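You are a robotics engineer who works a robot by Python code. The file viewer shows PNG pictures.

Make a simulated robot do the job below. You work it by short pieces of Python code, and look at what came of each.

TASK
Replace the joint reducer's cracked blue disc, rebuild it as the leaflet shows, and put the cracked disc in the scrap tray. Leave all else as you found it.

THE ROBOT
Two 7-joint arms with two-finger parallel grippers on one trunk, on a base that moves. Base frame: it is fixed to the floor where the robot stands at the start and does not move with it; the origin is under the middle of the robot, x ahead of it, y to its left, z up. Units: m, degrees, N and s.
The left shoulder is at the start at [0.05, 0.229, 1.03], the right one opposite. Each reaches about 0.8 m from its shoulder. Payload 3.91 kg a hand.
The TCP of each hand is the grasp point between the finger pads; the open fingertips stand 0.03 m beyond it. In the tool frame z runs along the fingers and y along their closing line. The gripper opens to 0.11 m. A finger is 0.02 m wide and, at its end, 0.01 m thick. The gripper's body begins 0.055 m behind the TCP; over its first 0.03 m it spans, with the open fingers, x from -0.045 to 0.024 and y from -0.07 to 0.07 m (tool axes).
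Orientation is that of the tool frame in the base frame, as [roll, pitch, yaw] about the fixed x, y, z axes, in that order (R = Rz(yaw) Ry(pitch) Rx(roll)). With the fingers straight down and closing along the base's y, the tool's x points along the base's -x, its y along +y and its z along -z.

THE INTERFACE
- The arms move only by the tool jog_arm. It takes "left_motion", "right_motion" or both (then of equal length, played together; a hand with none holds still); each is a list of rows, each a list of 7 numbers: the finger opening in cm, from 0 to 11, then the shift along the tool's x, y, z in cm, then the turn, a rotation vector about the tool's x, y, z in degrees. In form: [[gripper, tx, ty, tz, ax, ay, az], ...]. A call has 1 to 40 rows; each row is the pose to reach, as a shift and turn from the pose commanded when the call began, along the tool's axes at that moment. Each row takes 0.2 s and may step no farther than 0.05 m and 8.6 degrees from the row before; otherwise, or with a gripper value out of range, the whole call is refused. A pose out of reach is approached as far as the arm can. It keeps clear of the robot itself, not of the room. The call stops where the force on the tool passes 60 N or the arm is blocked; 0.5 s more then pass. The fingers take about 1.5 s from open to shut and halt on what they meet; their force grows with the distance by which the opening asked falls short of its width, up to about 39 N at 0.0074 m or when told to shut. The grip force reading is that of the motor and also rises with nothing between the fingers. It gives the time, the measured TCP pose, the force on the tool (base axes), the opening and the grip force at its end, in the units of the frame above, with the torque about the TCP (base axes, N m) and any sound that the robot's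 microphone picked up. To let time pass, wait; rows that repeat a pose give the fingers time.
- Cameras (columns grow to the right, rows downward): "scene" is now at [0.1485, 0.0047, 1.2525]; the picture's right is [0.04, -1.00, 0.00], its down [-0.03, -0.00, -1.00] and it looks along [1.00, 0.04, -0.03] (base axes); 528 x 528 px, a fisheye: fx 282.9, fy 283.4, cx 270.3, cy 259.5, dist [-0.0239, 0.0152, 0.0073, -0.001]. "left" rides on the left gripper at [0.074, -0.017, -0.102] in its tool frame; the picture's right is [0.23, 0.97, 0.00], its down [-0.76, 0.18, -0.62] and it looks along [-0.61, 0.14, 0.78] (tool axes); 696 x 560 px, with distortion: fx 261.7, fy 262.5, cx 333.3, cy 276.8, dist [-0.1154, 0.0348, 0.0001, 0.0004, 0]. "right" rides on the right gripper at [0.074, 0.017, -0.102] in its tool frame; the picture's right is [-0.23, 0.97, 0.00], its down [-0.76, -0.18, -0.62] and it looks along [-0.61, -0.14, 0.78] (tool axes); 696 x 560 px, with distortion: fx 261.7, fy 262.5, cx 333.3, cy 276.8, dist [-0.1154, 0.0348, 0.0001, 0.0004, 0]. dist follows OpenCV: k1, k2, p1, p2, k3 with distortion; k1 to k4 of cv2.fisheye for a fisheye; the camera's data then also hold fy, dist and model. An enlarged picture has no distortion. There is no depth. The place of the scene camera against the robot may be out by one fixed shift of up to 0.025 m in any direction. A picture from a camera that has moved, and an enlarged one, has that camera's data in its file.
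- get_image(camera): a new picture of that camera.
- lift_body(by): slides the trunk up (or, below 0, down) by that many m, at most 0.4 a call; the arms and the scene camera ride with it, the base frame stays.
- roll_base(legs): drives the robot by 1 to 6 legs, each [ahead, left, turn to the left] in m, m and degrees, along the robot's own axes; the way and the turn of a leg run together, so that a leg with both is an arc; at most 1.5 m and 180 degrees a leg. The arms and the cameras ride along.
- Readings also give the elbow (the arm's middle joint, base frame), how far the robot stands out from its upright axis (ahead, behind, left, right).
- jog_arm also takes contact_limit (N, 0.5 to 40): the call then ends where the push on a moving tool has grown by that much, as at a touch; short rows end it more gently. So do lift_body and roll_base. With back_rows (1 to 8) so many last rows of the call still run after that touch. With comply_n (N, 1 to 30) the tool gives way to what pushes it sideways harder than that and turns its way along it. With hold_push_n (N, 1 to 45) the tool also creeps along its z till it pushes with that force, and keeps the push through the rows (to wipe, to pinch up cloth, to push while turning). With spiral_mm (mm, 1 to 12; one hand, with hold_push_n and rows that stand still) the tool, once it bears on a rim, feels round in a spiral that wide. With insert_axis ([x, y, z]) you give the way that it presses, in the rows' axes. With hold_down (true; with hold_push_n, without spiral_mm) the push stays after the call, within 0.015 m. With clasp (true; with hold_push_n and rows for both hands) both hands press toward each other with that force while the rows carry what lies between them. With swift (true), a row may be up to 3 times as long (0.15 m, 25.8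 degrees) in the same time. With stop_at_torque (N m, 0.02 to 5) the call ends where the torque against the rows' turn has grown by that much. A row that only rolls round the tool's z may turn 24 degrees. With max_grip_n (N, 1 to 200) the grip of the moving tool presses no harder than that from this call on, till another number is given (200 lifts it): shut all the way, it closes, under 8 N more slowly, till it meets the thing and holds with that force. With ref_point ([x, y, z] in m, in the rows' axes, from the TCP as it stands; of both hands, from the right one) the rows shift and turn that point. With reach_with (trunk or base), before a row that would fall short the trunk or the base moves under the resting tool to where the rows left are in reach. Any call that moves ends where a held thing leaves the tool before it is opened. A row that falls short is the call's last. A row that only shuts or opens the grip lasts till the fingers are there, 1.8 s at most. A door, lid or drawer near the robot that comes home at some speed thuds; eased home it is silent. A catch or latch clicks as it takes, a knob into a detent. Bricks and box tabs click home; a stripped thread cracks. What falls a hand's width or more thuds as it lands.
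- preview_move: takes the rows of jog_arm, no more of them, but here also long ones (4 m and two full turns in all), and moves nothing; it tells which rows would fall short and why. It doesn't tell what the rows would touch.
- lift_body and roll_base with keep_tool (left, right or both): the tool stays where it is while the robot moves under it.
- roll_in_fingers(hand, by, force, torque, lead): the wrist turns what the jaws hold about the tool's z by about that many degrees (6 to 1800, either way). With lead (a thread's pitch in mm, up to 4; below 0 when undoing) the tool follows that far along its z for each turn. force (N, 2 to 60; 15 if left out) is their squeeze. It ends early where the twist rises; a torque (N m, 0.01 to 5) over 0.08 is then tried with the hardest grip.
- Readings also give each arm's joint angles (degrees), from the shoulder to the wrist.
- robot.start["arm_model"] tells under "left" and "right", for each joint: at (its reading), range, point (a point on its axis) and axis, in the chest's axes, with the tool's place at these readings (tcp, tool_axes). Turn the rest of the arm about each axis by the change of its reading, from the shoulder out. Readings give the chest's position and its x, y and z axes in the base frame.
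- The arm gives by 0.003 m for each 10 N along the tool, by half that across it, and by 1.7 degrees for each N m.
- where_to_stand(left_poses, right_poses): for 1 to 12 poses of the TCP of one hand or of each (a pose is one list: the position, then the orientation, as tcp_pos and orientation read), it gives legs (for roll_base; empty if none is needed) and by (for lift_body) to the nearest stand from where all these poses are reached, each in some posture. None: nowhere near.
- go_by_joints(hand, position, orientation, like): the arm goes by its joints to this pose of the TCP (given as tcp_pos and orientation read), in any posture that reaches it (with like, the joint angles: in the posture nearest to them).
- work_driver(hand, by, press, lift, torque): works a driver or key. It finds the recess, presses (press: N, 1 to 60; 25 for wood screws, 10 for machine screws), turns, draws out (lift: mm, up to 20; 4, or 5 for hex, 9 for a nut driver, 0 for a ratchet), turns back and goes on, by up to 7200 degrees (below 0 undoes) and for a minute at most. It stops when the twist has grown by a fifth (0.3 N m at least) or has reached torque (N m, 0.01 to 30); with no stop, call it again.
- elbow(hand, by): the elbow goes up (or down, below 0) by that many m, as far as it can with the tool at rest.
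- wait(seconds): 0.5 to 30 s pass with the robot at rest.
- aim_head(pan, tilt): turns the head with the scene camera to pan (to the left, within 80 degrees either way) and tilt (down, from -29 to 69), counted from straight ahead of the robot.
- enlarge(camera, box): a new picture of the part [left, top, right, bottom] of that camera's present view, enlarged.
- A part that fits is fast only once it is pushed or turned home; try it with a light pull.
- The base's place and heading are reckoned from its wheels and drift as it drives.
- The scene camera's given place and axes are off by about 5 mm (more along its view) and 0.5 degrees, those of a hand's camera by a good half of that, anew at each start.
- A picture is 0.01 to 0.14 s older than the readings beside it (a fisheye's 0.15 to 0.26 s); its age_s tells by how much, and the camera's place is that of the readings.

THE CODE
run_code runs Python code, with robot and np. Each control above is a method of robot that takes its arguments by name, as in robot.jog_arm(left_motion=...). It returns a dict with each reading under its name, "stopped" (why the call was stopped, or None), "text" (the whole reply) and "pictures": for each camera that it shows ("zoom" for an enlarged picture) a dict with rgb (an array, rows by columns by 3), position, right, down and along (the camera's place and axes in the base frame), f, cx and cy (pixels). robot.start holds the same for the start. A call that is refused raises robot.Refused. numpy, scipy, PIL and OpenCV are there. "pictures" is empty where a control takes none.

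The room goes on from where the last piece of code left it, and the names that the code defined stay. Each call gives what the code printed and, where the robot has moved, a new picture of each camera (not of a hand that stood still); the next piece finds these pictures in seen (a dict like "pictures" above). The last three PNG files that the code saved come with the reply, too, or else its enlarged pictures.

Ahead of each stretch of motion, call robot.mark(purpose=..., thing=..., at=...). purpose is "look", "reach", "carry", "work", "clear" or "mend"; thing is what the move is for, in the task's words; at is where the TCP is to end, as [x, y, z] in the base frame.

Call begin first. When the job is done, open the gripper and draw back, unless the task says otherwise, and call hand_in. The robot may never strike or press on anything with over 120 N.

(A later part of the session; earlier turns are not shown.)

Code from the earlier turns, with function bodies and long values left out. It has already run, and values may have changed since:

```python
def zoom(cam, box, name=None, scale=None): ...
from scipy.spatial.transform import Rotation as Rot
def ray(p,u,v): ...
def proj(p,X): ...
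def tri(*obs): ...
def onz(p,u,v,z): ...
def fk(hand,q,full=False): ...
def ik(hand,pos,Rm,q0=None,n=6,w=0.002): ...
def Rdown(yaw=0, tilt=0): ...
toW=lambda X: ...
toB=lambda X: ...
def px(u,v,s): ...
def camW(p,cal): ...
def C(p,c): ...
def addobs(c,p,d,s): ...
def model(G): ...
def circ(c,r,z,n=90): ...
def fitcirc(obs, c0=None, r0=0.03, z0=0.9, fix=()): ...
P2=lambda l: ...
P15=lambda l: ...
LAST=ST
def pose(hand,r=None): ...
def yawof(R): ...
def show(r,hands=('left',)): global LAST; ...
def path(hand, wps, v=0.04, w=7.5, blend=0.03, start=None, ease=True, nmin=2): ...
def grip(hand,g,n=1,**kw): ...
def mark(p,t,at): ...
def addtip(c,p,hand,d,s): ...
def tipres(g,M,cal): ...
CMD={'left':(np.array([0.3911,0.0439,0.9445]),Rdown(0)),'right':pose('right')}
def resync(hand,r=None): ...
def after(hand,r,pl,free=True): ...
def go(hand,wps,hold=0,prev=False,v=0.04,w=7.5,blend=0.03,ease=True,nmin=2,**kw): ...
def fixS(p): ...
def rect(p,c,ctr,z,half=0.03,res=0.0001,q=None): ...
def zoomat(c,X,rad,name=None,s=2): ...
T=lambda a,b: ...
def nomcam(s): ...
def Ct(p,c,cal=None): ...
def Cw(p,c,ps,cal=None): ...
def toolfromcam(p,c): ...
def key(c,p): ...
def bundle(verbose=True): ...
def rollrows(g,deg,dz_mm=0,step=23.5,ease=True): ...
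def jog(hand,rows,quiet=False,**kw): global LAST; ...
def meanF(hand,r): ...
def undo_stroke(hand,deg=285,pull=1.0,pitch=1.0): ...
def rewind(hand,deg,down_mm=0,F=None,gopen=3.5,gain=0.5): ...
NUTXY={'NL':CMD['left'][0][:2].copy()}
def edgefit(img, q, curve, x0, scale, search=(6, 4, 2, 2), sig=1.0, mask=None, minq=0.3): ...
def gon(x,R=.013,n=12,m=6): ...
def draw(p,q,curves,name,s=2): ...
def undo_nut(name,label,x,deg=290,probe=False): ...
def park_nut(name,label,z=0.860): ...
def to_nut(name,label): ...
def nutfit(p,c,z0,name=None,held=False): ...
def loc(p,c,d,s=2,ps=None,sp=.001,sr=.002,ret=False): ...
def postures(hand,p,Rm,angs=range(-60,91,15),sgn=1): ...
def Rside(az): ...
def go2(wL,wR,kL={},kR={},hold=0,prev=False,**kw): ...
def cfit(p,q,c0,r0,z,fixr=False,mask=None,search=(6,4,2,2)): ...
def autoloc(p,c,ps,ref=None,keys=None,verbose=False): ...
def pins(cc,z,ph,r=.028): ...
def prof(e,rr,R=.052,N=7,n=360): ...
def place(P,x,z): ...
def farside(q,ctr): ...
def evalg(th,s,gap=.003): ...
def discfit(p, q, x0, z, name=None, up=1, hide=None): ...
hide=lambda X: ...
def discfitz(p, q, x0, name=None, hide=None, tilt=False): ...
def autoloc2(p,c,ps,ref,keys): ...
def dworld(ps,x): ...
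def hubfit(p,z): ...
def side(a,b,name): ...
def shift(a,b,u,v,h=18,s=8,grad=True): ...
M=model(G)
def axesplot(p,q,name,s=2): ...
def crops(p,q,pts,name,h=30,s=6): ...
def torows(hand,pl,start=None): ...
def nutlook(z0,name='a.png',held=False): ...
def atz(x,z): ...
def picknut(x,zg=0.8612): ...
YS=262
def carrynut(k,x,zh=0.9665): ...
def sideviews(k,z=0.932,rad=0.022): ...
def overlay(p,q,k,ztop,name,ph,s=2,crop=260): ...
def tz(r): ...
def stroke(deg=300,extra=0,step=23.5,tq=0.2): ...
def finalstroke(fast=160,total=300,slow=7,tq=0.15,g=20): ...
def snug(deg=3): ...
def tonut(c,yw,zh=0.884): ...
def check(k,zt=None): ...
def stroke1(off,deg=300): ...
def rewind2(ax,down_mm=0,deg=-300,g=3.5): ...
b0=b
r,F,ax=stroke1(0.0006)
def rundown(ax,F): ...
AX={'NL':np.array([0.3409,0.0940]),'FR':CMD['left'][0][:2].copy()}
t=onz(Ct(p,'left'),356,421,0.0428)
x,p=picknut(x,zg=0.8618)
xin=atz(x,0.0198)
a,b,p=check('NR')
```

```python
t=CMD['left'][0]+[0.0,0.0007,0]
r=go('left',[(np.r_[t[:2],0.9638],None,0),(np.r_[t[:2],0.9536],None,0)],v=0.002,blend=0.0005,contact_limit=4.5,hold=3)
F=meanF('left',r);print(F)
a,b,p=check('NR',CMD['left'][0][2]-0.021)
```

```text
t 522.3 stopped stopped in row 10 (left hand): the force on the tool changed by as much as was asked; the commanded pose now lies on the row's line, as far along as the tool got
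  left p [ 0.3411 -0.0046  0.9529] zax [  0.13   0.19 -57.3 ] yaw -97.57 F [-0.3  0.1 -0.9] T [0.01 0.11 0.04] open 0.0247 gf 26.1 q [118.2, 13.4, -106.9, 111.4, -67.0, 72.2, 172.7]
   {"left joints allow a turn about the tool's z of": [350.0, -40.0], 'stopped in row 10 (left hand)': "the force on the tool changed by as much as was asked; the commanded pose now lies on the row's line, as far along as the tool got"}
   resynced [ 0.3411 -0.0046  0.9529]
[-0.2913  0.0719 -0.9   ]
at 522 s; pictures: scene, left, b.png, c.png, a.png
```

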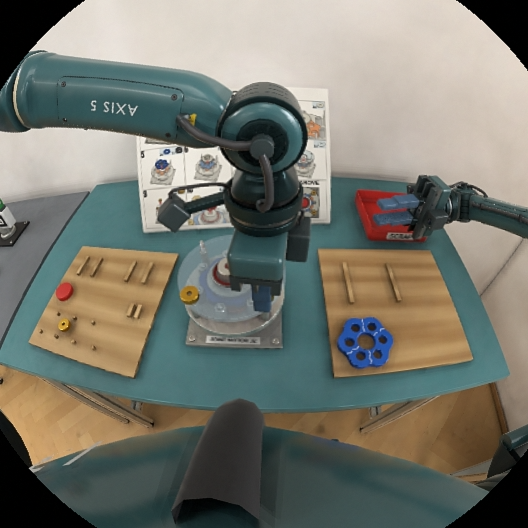

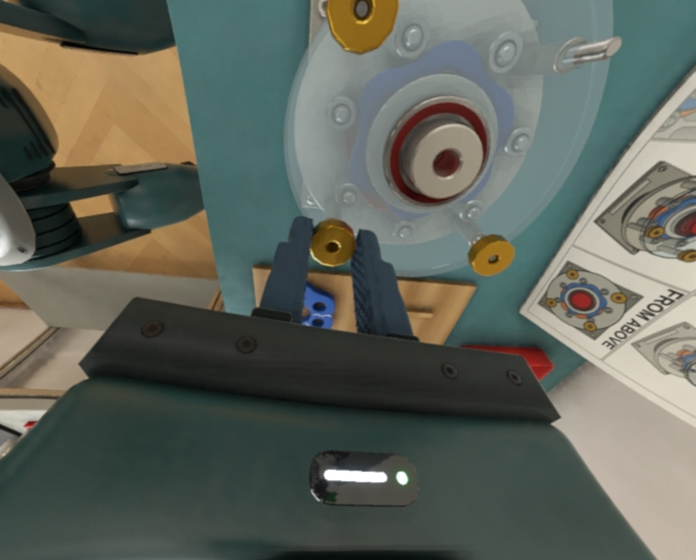

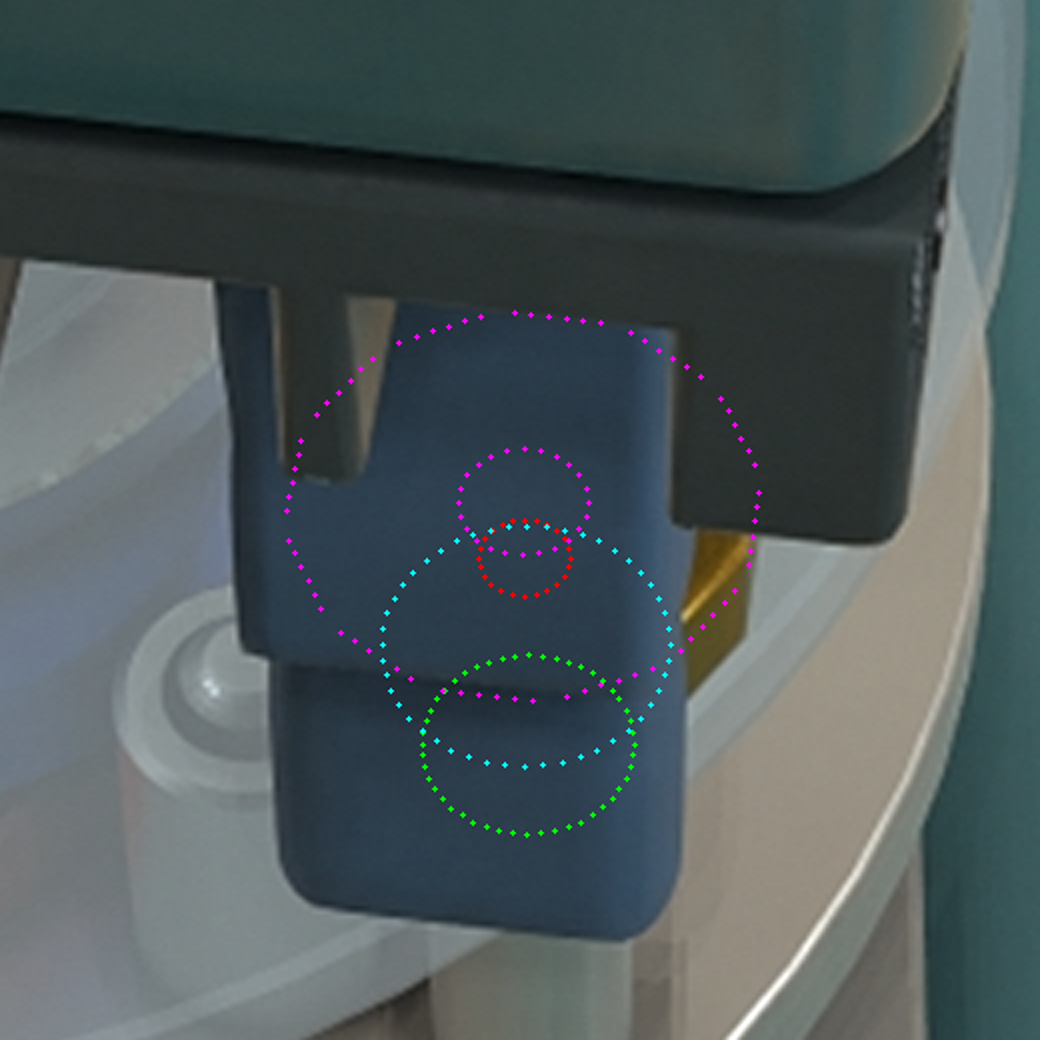

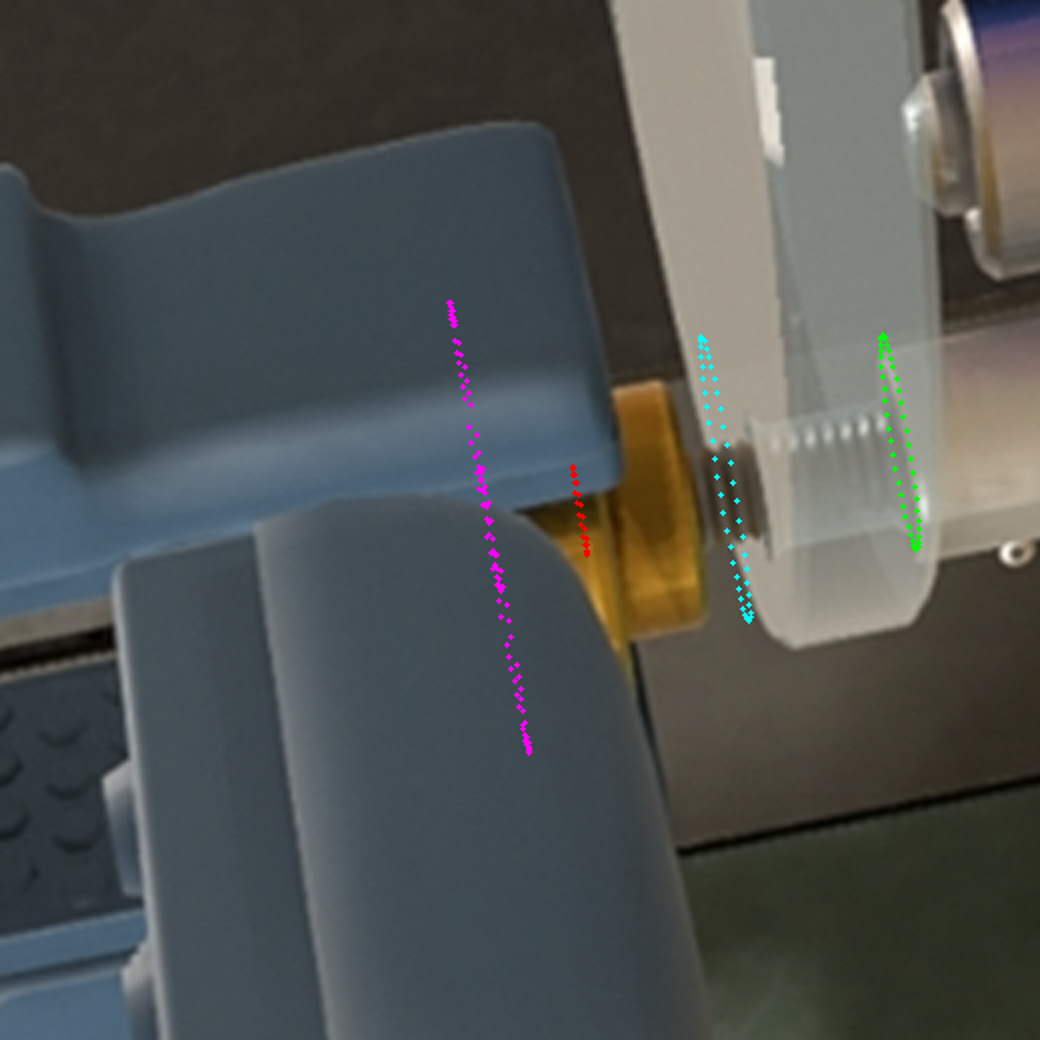

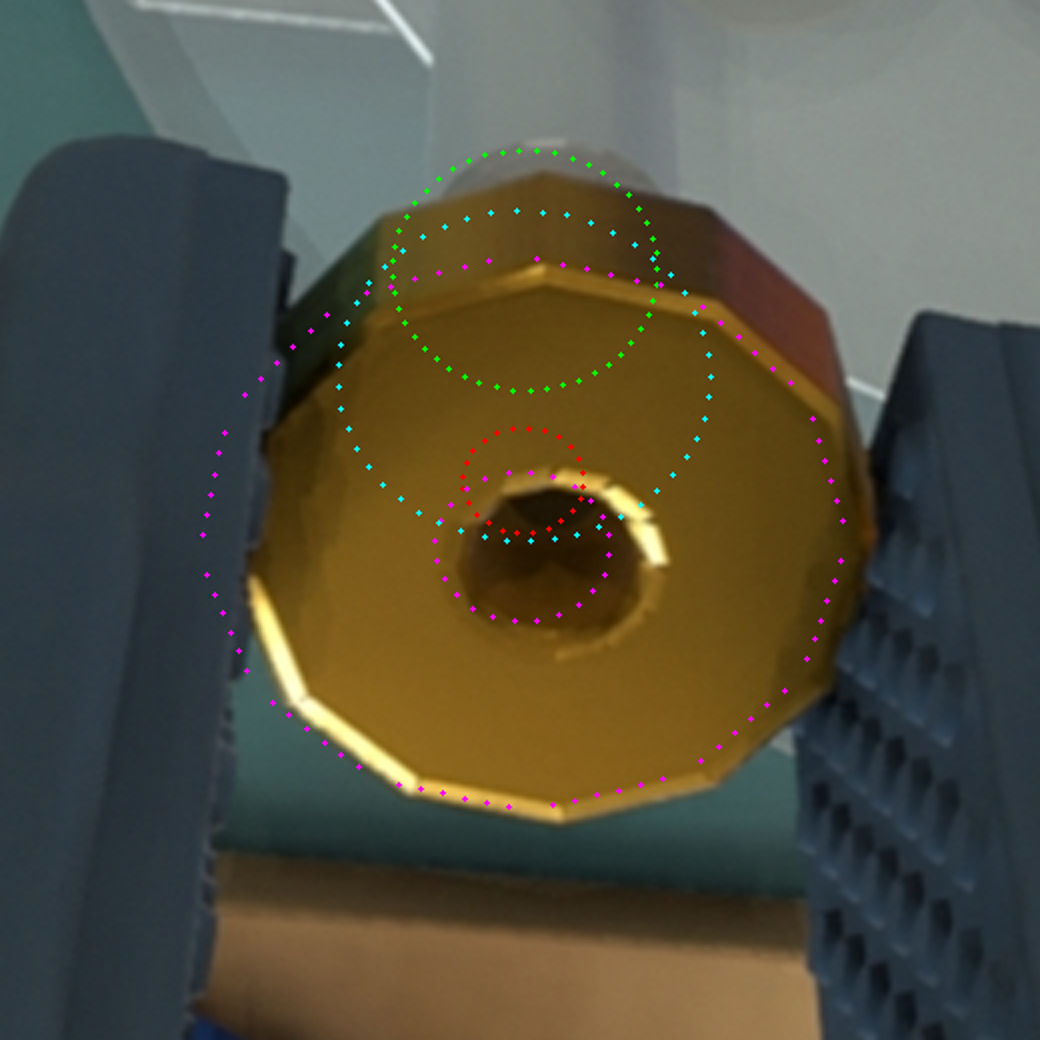

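```python
CMD['left']=(np.r_[t[:2],0.9543],Rdown(YS))
def stroke1(off,deg=300,pre=0):
    p0,R0=CMD['left'];e=np.array([off,0,0]);ax=p0+R0@e
    rows=rollrows(0,deg,deg/360)
    for w in rows: w[3]+=pre/10
    if pre: rows=[[0,0,0,pre/10,0,0,0]]+rows
    rows+=[rows[-1]]*2
    r=jog('left',rows,quiet=True,stop_at_torque=0.2,**({'ref_point':[float(off),0,0]} if off else {}))
    if r['stopped'] is None:
        p1,R1=CMD['left'];CMD['left']=(np.r_[(ax-R1@e)[:2],p1[2]],R1)
    F=meanF('left',r);print('t',r['t'],CMD['left'][0].round(4),'yaw',round(yawof(CMD['left'][1]),1),'F',F.round(2),'Tz',tz(r),r['stopped'])
    return r,F,ax[:2]
mark('work','thumb nut',np.r_[CMD['left'][0][:2],0.949])
b0=b
r,F,ax=stroke1(0,pre=0.9)
a,b=sideviews('NR');side(b0,b,'c.png');x,p=nutlook(0.0207,held=True)
```

```text
t 525.8 [ 0.3396 -0.0037  0.9526] yaw -38.0 F [0.09 0.1  2.38] Tz 0.0 None
nut in tool mm [ 0.23  0.04 20.57] phase 15.7 0.16 40
at 526 s; pictures: scene, left, c.png, a.png
```

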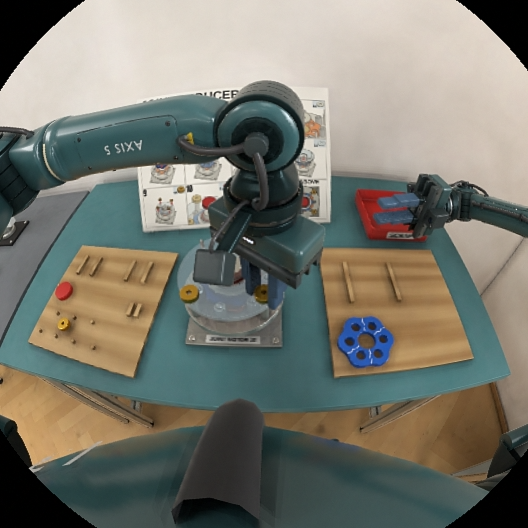

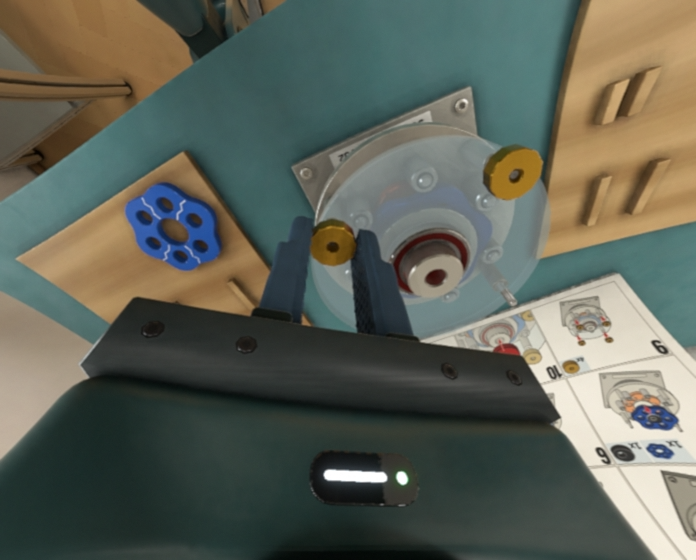

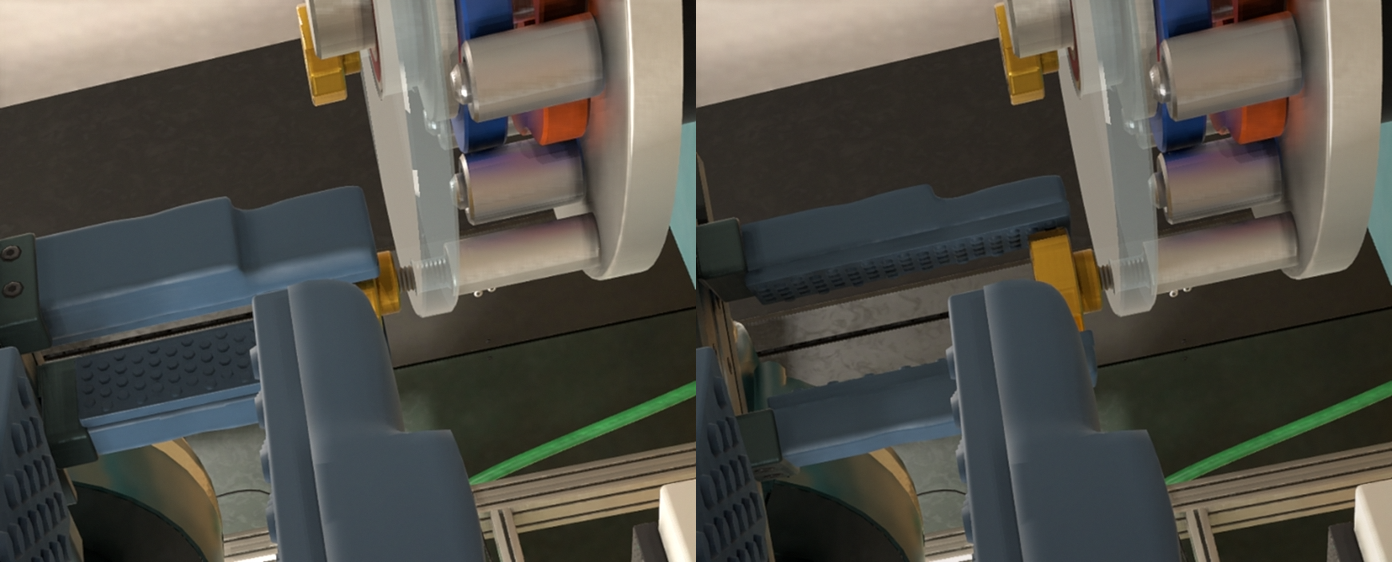

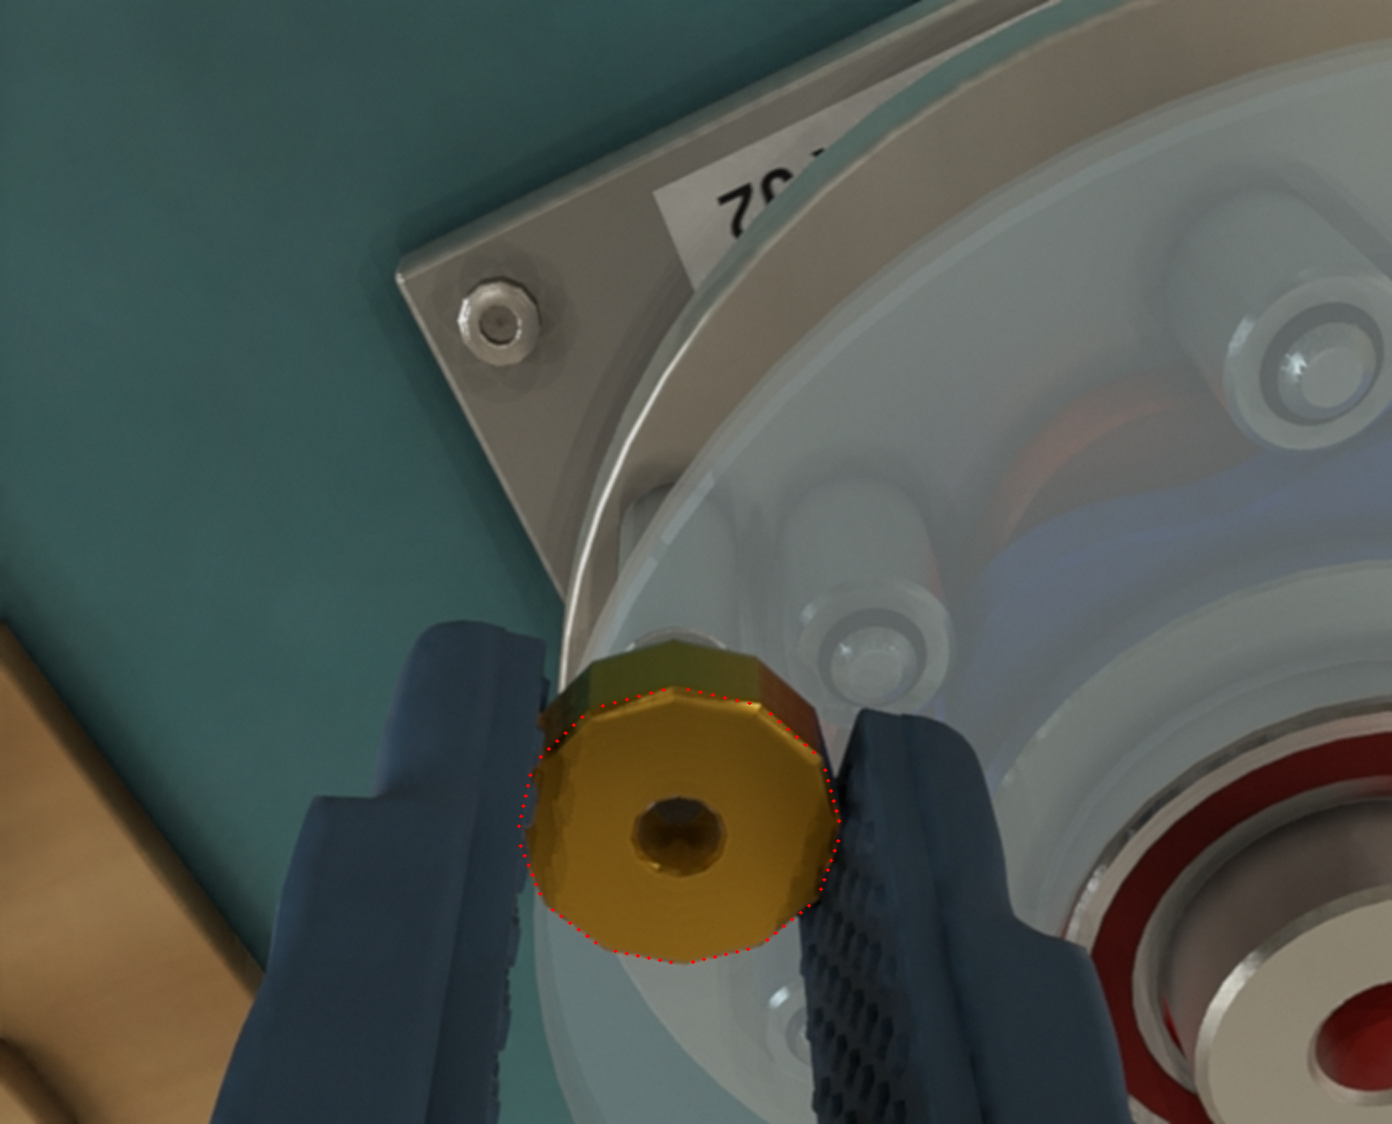

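```python
def rundown(ax,F):
    ax=ax+np.clip(F[:2]*0.00015*0.5,-.0005,.0005)
    for i in range(3):
        r=rewind2(ax,down_mm=(CMD['left'][0][2]-0.9530)*1000 if i==0 else 0)
        r,F=stroke(extra=0.2 if i==0 else 0)
        if r['stopped']: return r
        ax=CMD['left'][0][:2]+np.clip(F[:2]*0.00015*0.5,-.0005,.0005)
    p0,R0=CMD['left'];d=R0.T@np.r_[ax-p0[:2],0.0003]*100;g=3.5
    rows=[[g,*d.tolist(),0,0,0]]+[[g,*d.tolist(),0,0,w[6]] for w in rollrows(g,-300)];rows+=[[0,*rows[-1][1:]]]
    r=jog('left',rows,quiet=True,max_grip_n=33)
    r=finalstroke(fast=215,total=269,slow=7,tq=0.36,g=33)
    for i in range(8):
        T=tz(r)
        if T>=0.23: break
        r=snug(10 if T<0.1 else (8 if T<0.17 else 5))
    return r
r=rundown(ax,F)
a,b=sideviews('NR');side(b0,b,'c.png');x,p=nutlook(0.0207,held=True)
```

```text
t 533.7 z 0.952 yaw -38.0 F [-0.94  0.28  0.42] Tz -0.02 open 0.0247 None []
t 541.6 z 0.9511 yaw -38.0 F [-0.16  0.3  -0.13] Tz -0.04 open 0.0247 None []
t 549.5 z 0.9503 yaw -38.0 F [-0.05  0.58  0.09] Tz -0.02 open 0.0247 None []
t 558.9 turned 269.0 F [ 0.22 -0.07  0.29] T [-0.15, -0.03, 0.14] open 0.0246 30.3 None []
snug 8 yaw -13.8 cmd -15.0 T [-0.08, 0.04, 0.31] F [-0.1  0.2  0.1] open 0.0245 None []
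nut in tool mm [-0.36  0.17 20.79] phase 9.1 0.27 42
at 560 s; pictures: scene, left, c.png, a.png
```

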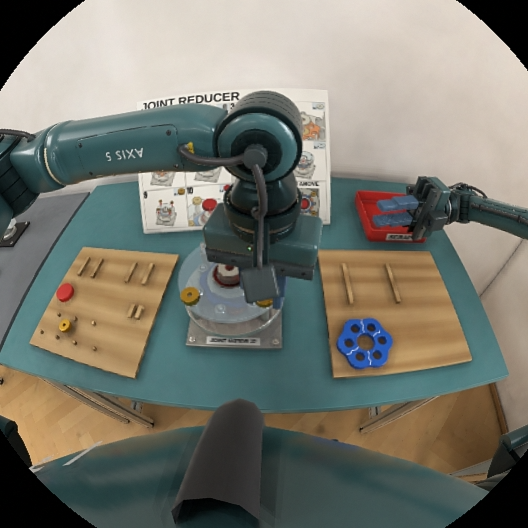

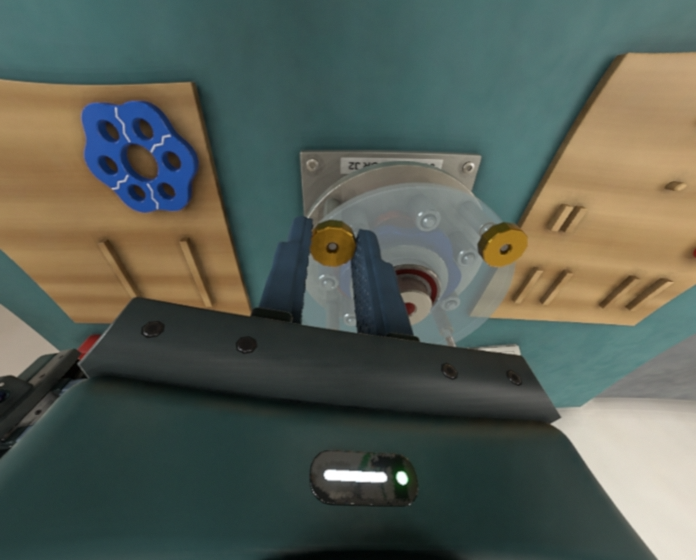

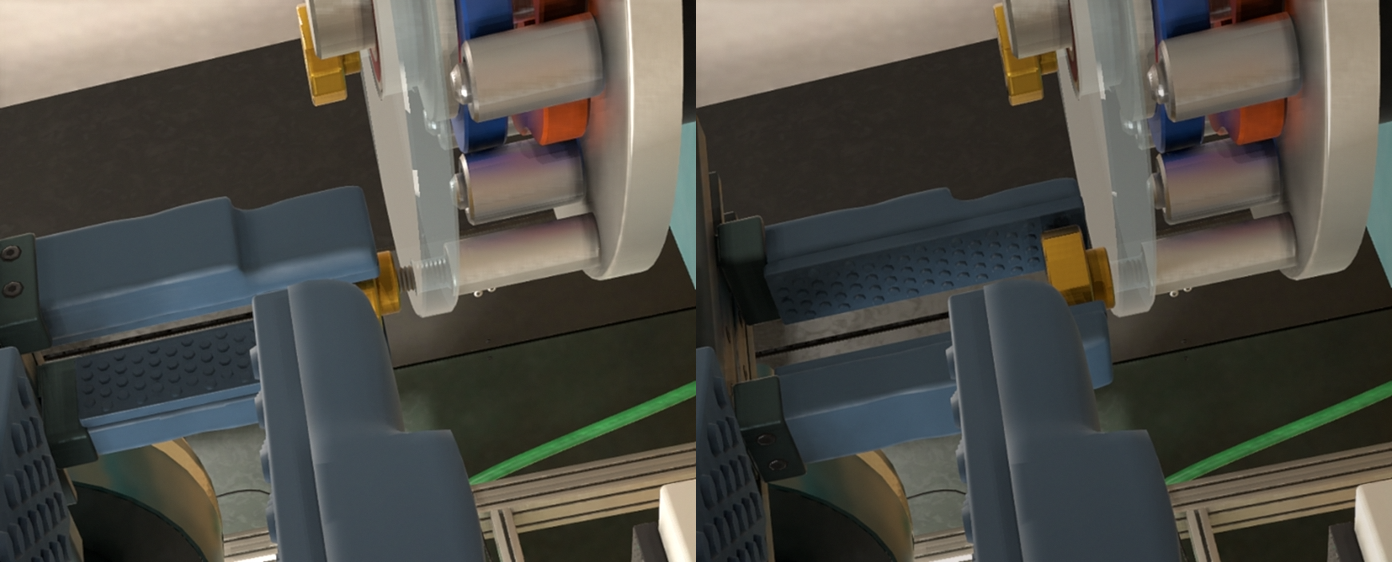

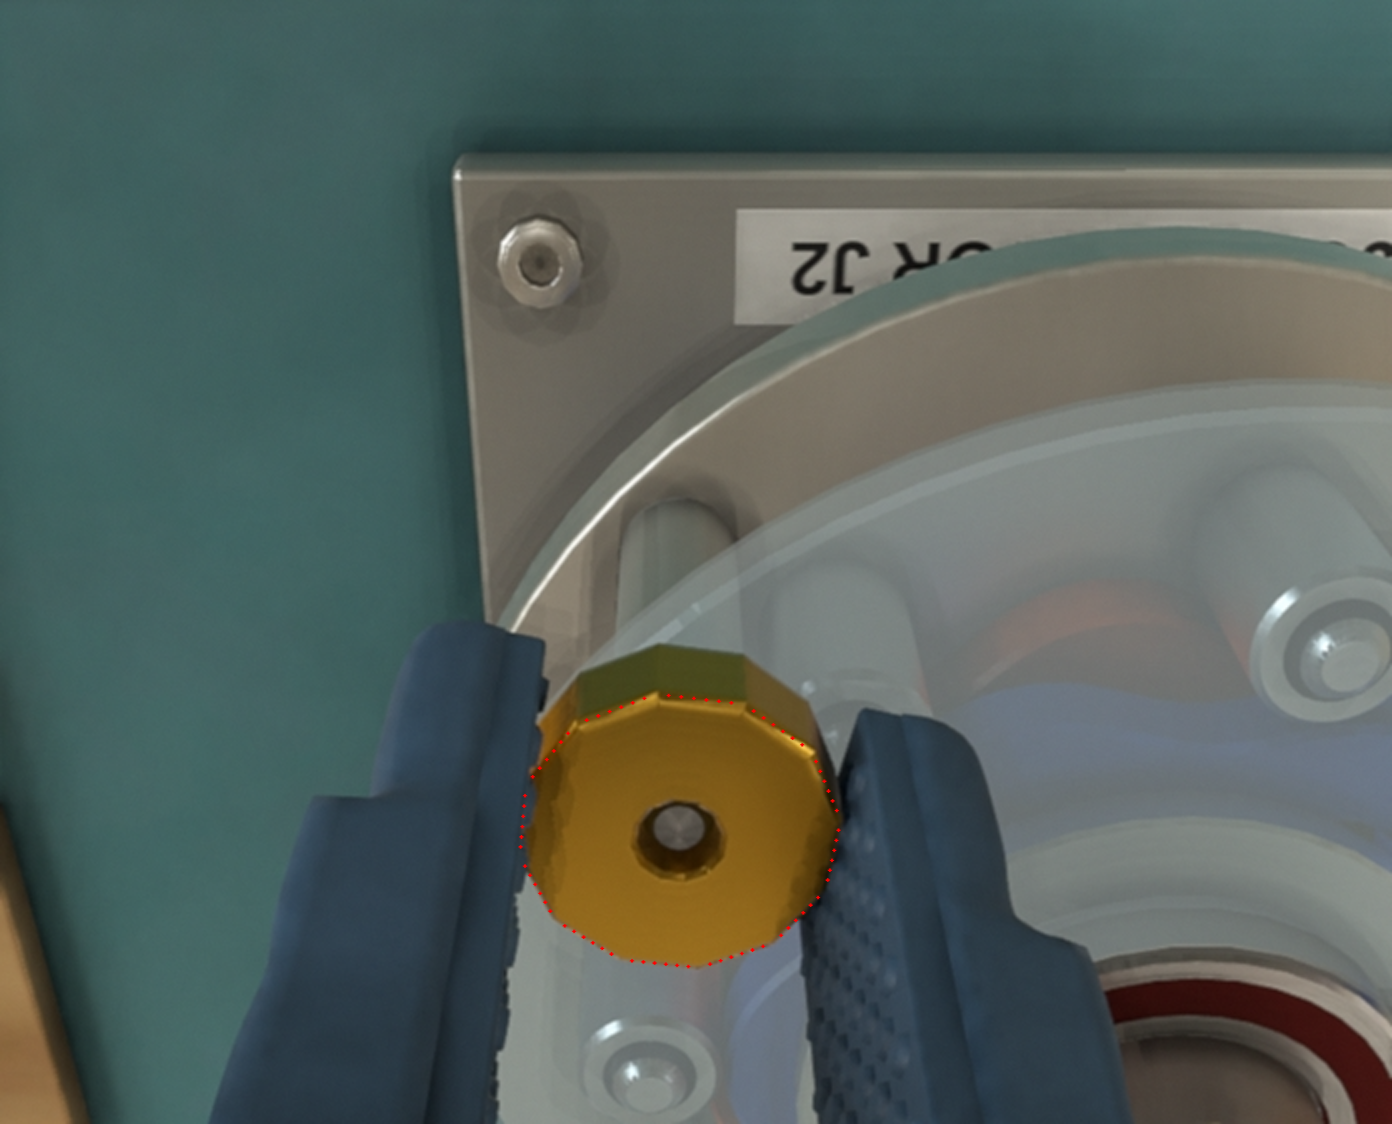

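```python
AX['NR']=CMD['left'][0][:2].copy()
r=tonut(np.array([0.3226,0.3644]),174)
x,p=nutlook(0.0435)
```

```text
t 565.8 stopped None
  left p [0.3215 0.3647 0.8844] zax [ -0.18   0.22 -57.3 ] yaw 174.43 F [-0.8  0.3 -0.1] T [-0.    0.03  0.  ] open 0.0358 gf 0.2 q [92.1, 88.6, -95.0, 128.0, -91.7, 87.8, 33.9]
   {"left joints allow a turn about the tool's z of": [200.0, -130.0]}
   meas-cmd [-1.11  0.27  0.4   0.22  0.18  0.43]
nut in tool mm [ 0.89  0.64 44.5 ] phase 6.2 0.26 61
at 566 s; pictures: scene, left, a.png
```

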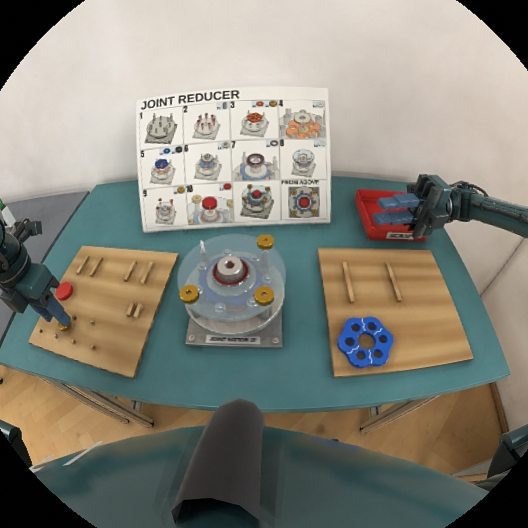

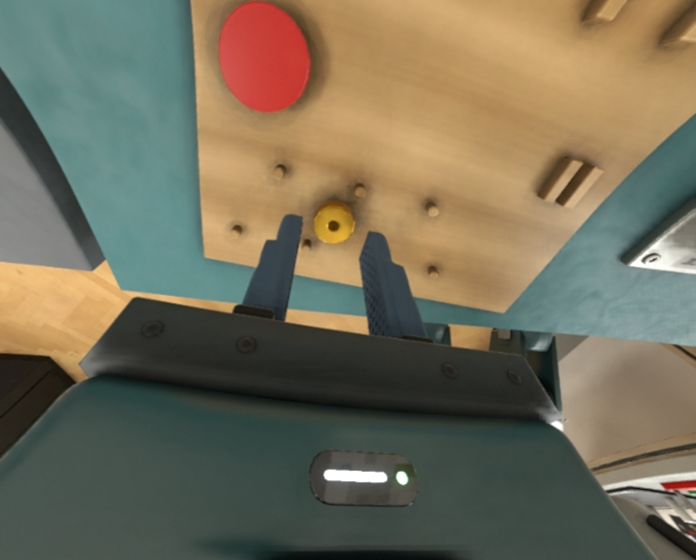

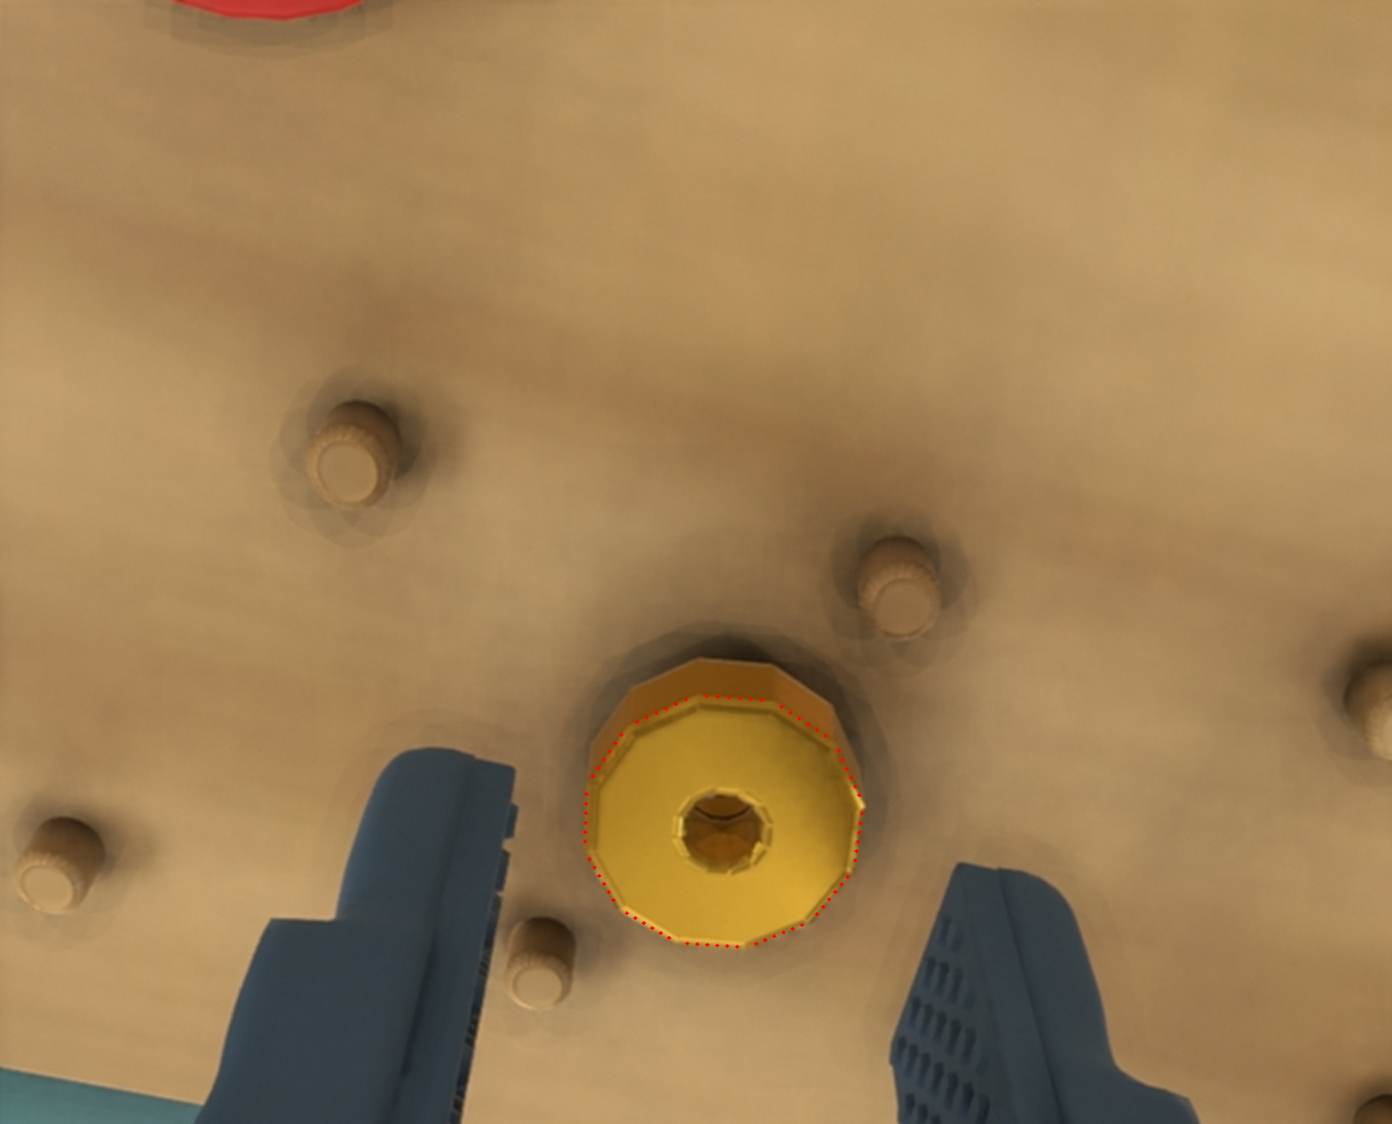

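```python
qt=Ct(p,'left');Rr=Rot.from_euler('z',-8.8,degrees=True).as_matrix()
for uv in [(452,304),(269,493),(173,234)]:
    P=onz(qt,*uv,0.050);print(((Rr.T@(P-np.r_[x[:2],0]))[:2]*1000).round(1))
pc=zoom('left',[190,0,350,130],'d.png');qc=Cw(pc,'left',CMD['left'])
for z in (0.837,0.839,0.841,0.843): print(z,cfit(pc,qc,onz(qc,325,240,z),0.02,z,search=(14,8,4,2)))
x,p=picknut(x,zg=0.8612)
xin=atz(x,0.0207);print('in hand',(xin*1000).round(2))
assert LAST['left_opening']>0.022 and abs(xin[0])<0.002
NUTXY['FL']=M['FL'][:2]+[-0.0003,0.0003]
r=carrynut('FL',xin*np.array([1,0,0]),zh=0.9655)
a,b,p=check('FL',0.9655-0.0207)
```

```text
[19.5 14.5]
[-22.2 -16.9]
[ 27.7 -33.6]
0.837 (array([0.4012, 0.4058, 0.0206]), 0.33, 109)
0.839 (array([0.4011, 0.4053, 0.0203]), 0.28, 109)
0.841 (array([0.4011, 0.4049, 0.02  ]), 0.29, 109)
0.843 (array([0.4016, 0.4042, 0.0202]), 0.5, 74)
t 567.1 stopped None
  left p [0.3221 0.3632 0.8621] zax [ -0.11   0.09 -57.3 ] yaw -176.97 F [-0.2 -0.4  0.2] T [-0.01 -0.04  0.01] open 0.0358 gf 0.0 q [89.1, 88.0, -96.7, 127.6, -94.6, 84.2, 42.9]
   {"left joints allow a turn about the tool's z of": [210.0, -120.0]}
   meas-cmd [-1.62 -0.52  0.9   0.09  0.1   0.27]
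t 568.3 stopped None
  left p [0.322  0.3635 0.8622] zax [ -0.11   0.19 -57.3 ] yaw -176.97 F [0.2 0.1 0.4] T [0.   0.   0.03] open 0.0245 gf 25.1 q [89.0, 88.0, -96.6, 127.6, -94.6, 84.2, 42.8]
   {'left_mean force': [-0.03, -0.24, 0.14], 'right_mean force': [-0.07, 0.27, -0.09], "left joints allow a turn about the tool's z of": [210.0, -120.0]}
   meas-cmd [-1.65 -0.2   1.    0.19  0.11  0.27]
nut in tool mm [-1.58 -0.12 24.56] phase 14.2 0.2 40
in hand [ 0.73 -0.63 20.7 ]
t 571.3 stopped None
  left p [0.4394 0.0908 0.9657] zax [ -0.26   0.34 -57.29] yaw -97.67 F [-0.2 -0.6 -0.3] T [ 0.02 -0.    0.  ] open 0.0245 gf 25.2 q [101.2, 30.1, -91.4, 101.1, -79.6, 92.7, 153.3]
   {"left joints allow a turn about the tool's z of": [320.0, -20.0]}
   meas-cmd [ 1.35 -1.51  0.2   0.34  0.26  0.33]
at 571 s; pictures: scene, left, b.png, c.png, a.png
```

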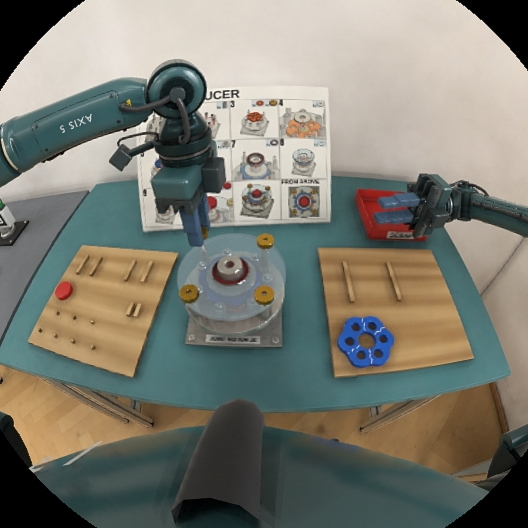

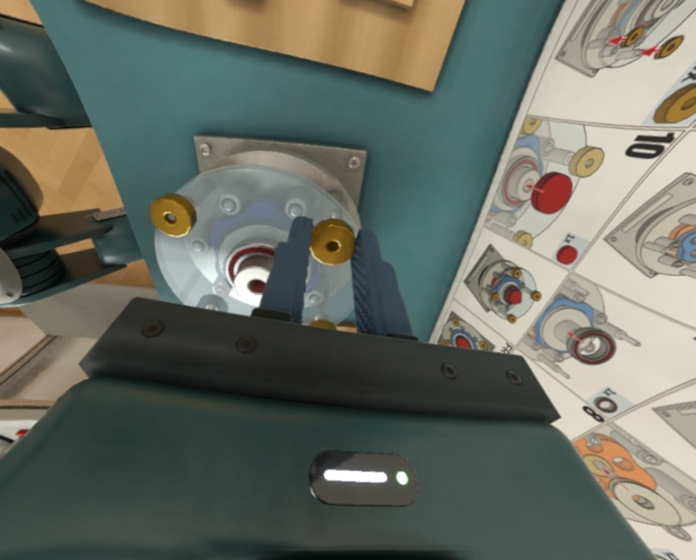

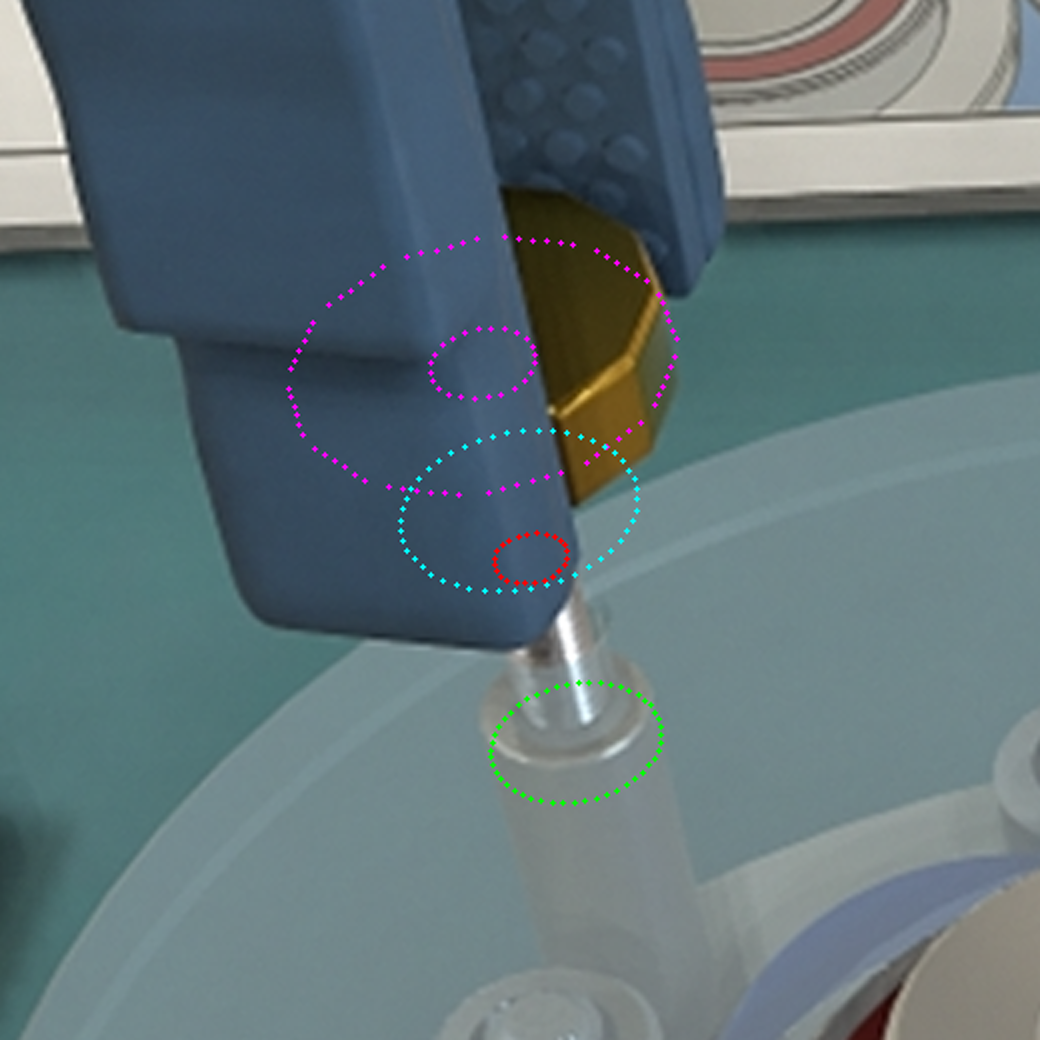

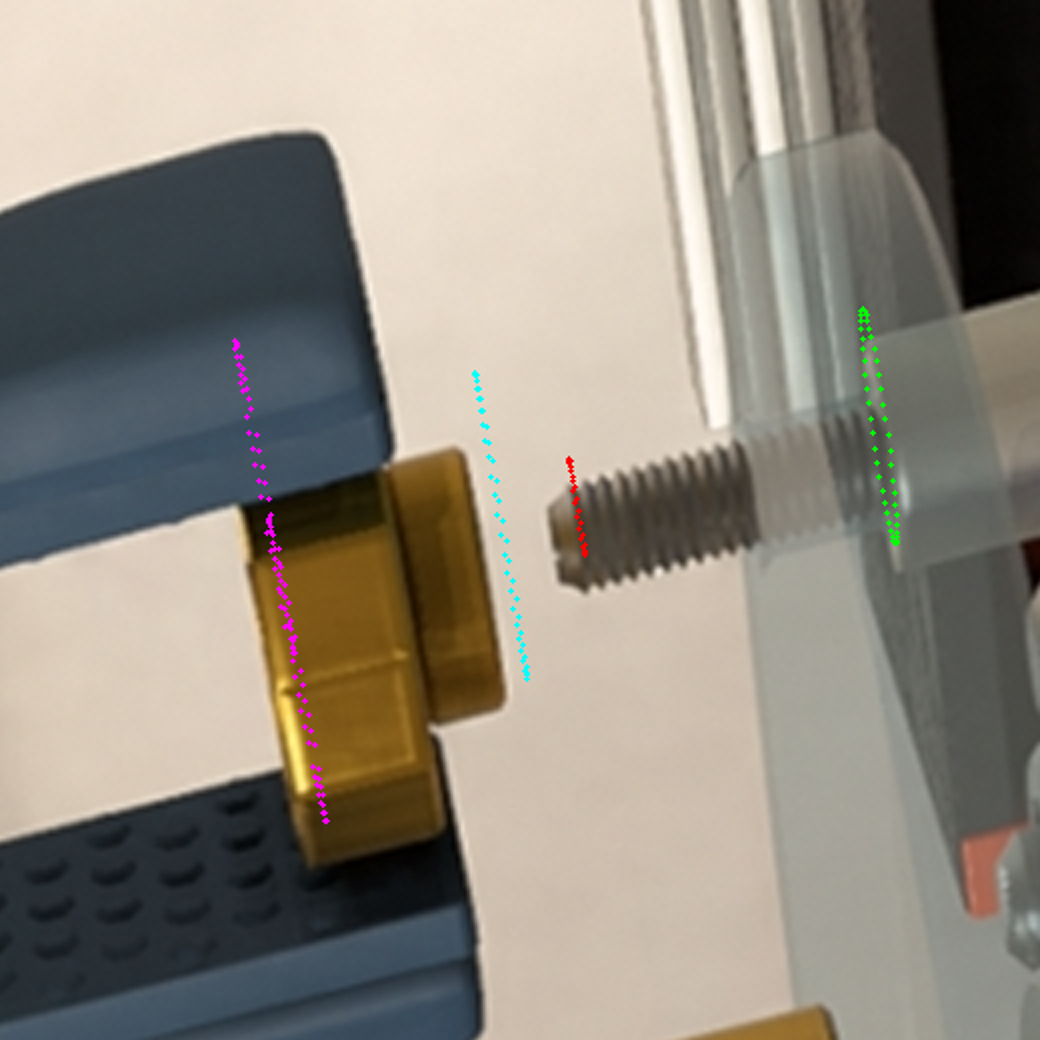

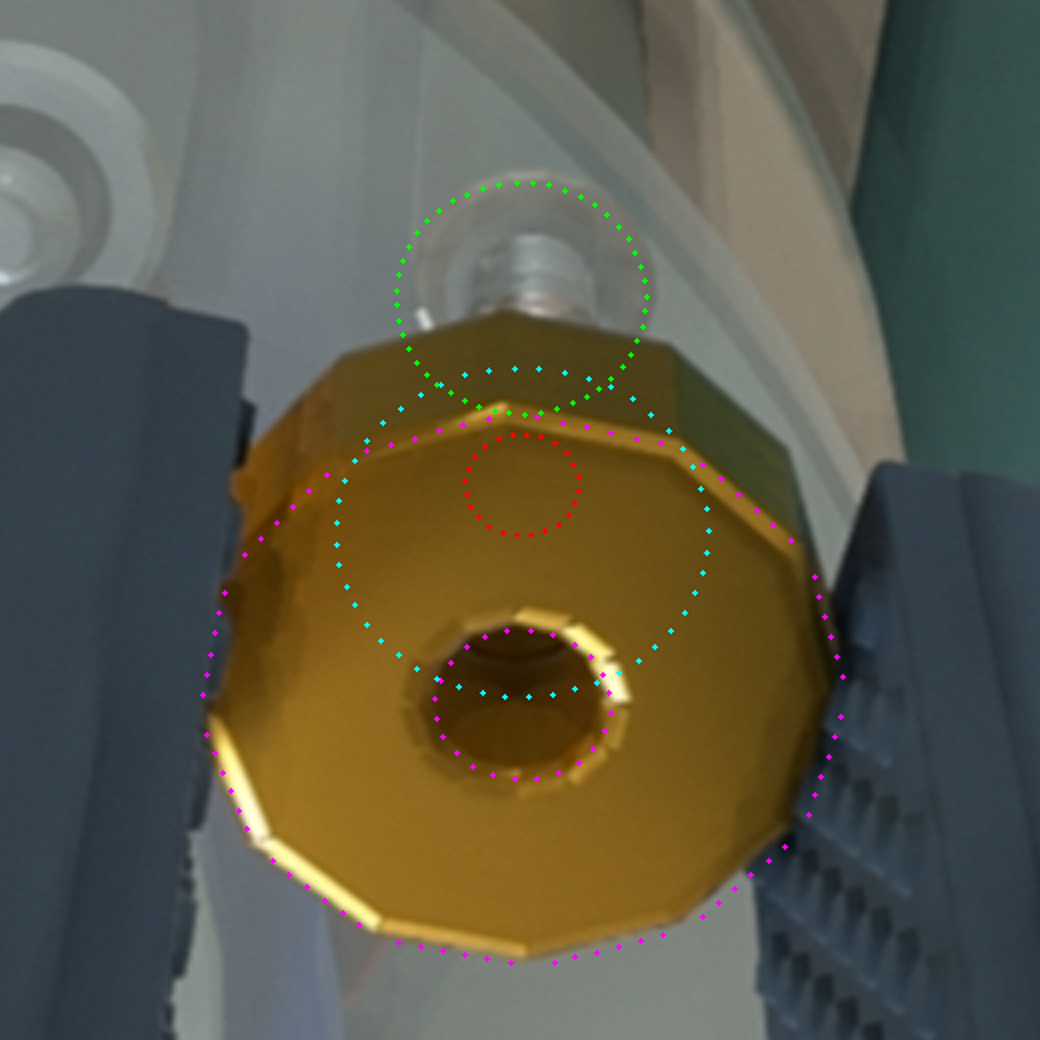

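```python
t=CMD['left'][0]+[0.0009,-0.0002,0]
r=go('left',[(np.r_[t[:2],0.9638],None,0),(np.r_[t[:2],0.9535],None,0)],v=0.002,blend=0.0005,contact_limit=5.5,hold=3)
F=meanF('left',r);print(F)
a,b,p=check('FL',CMD['left'][0][2]-0.0203)
```

```text
t 573.9 stopped None
  left p [0.4388 0.0912 0.9535] zax [  0.04   0.3  -57.29] yaw -97.57 F [-0.3 -0.8  2.8] T [-0.03  0.02 -0.02] open 0.0245 gf 25.4 q [100.1, 30.3, -92.1, 101.6, -81.0, 91.4, 153.7]
   {'left_mean force': [-0.31, -0.27, 2.08], 'right_mean force': [-0.06, 0.26, -0.05], "left joints allow a turn about the tool's z of": [320.0, -20.0]}
   meas-cmd [-0.08 -0.97  0.    0.3  -0.04  0.43]
[-0.3657 -0.1878  2.08  ]
at 574 s; pictures: scene, left, b.png, c.png, a.png
```

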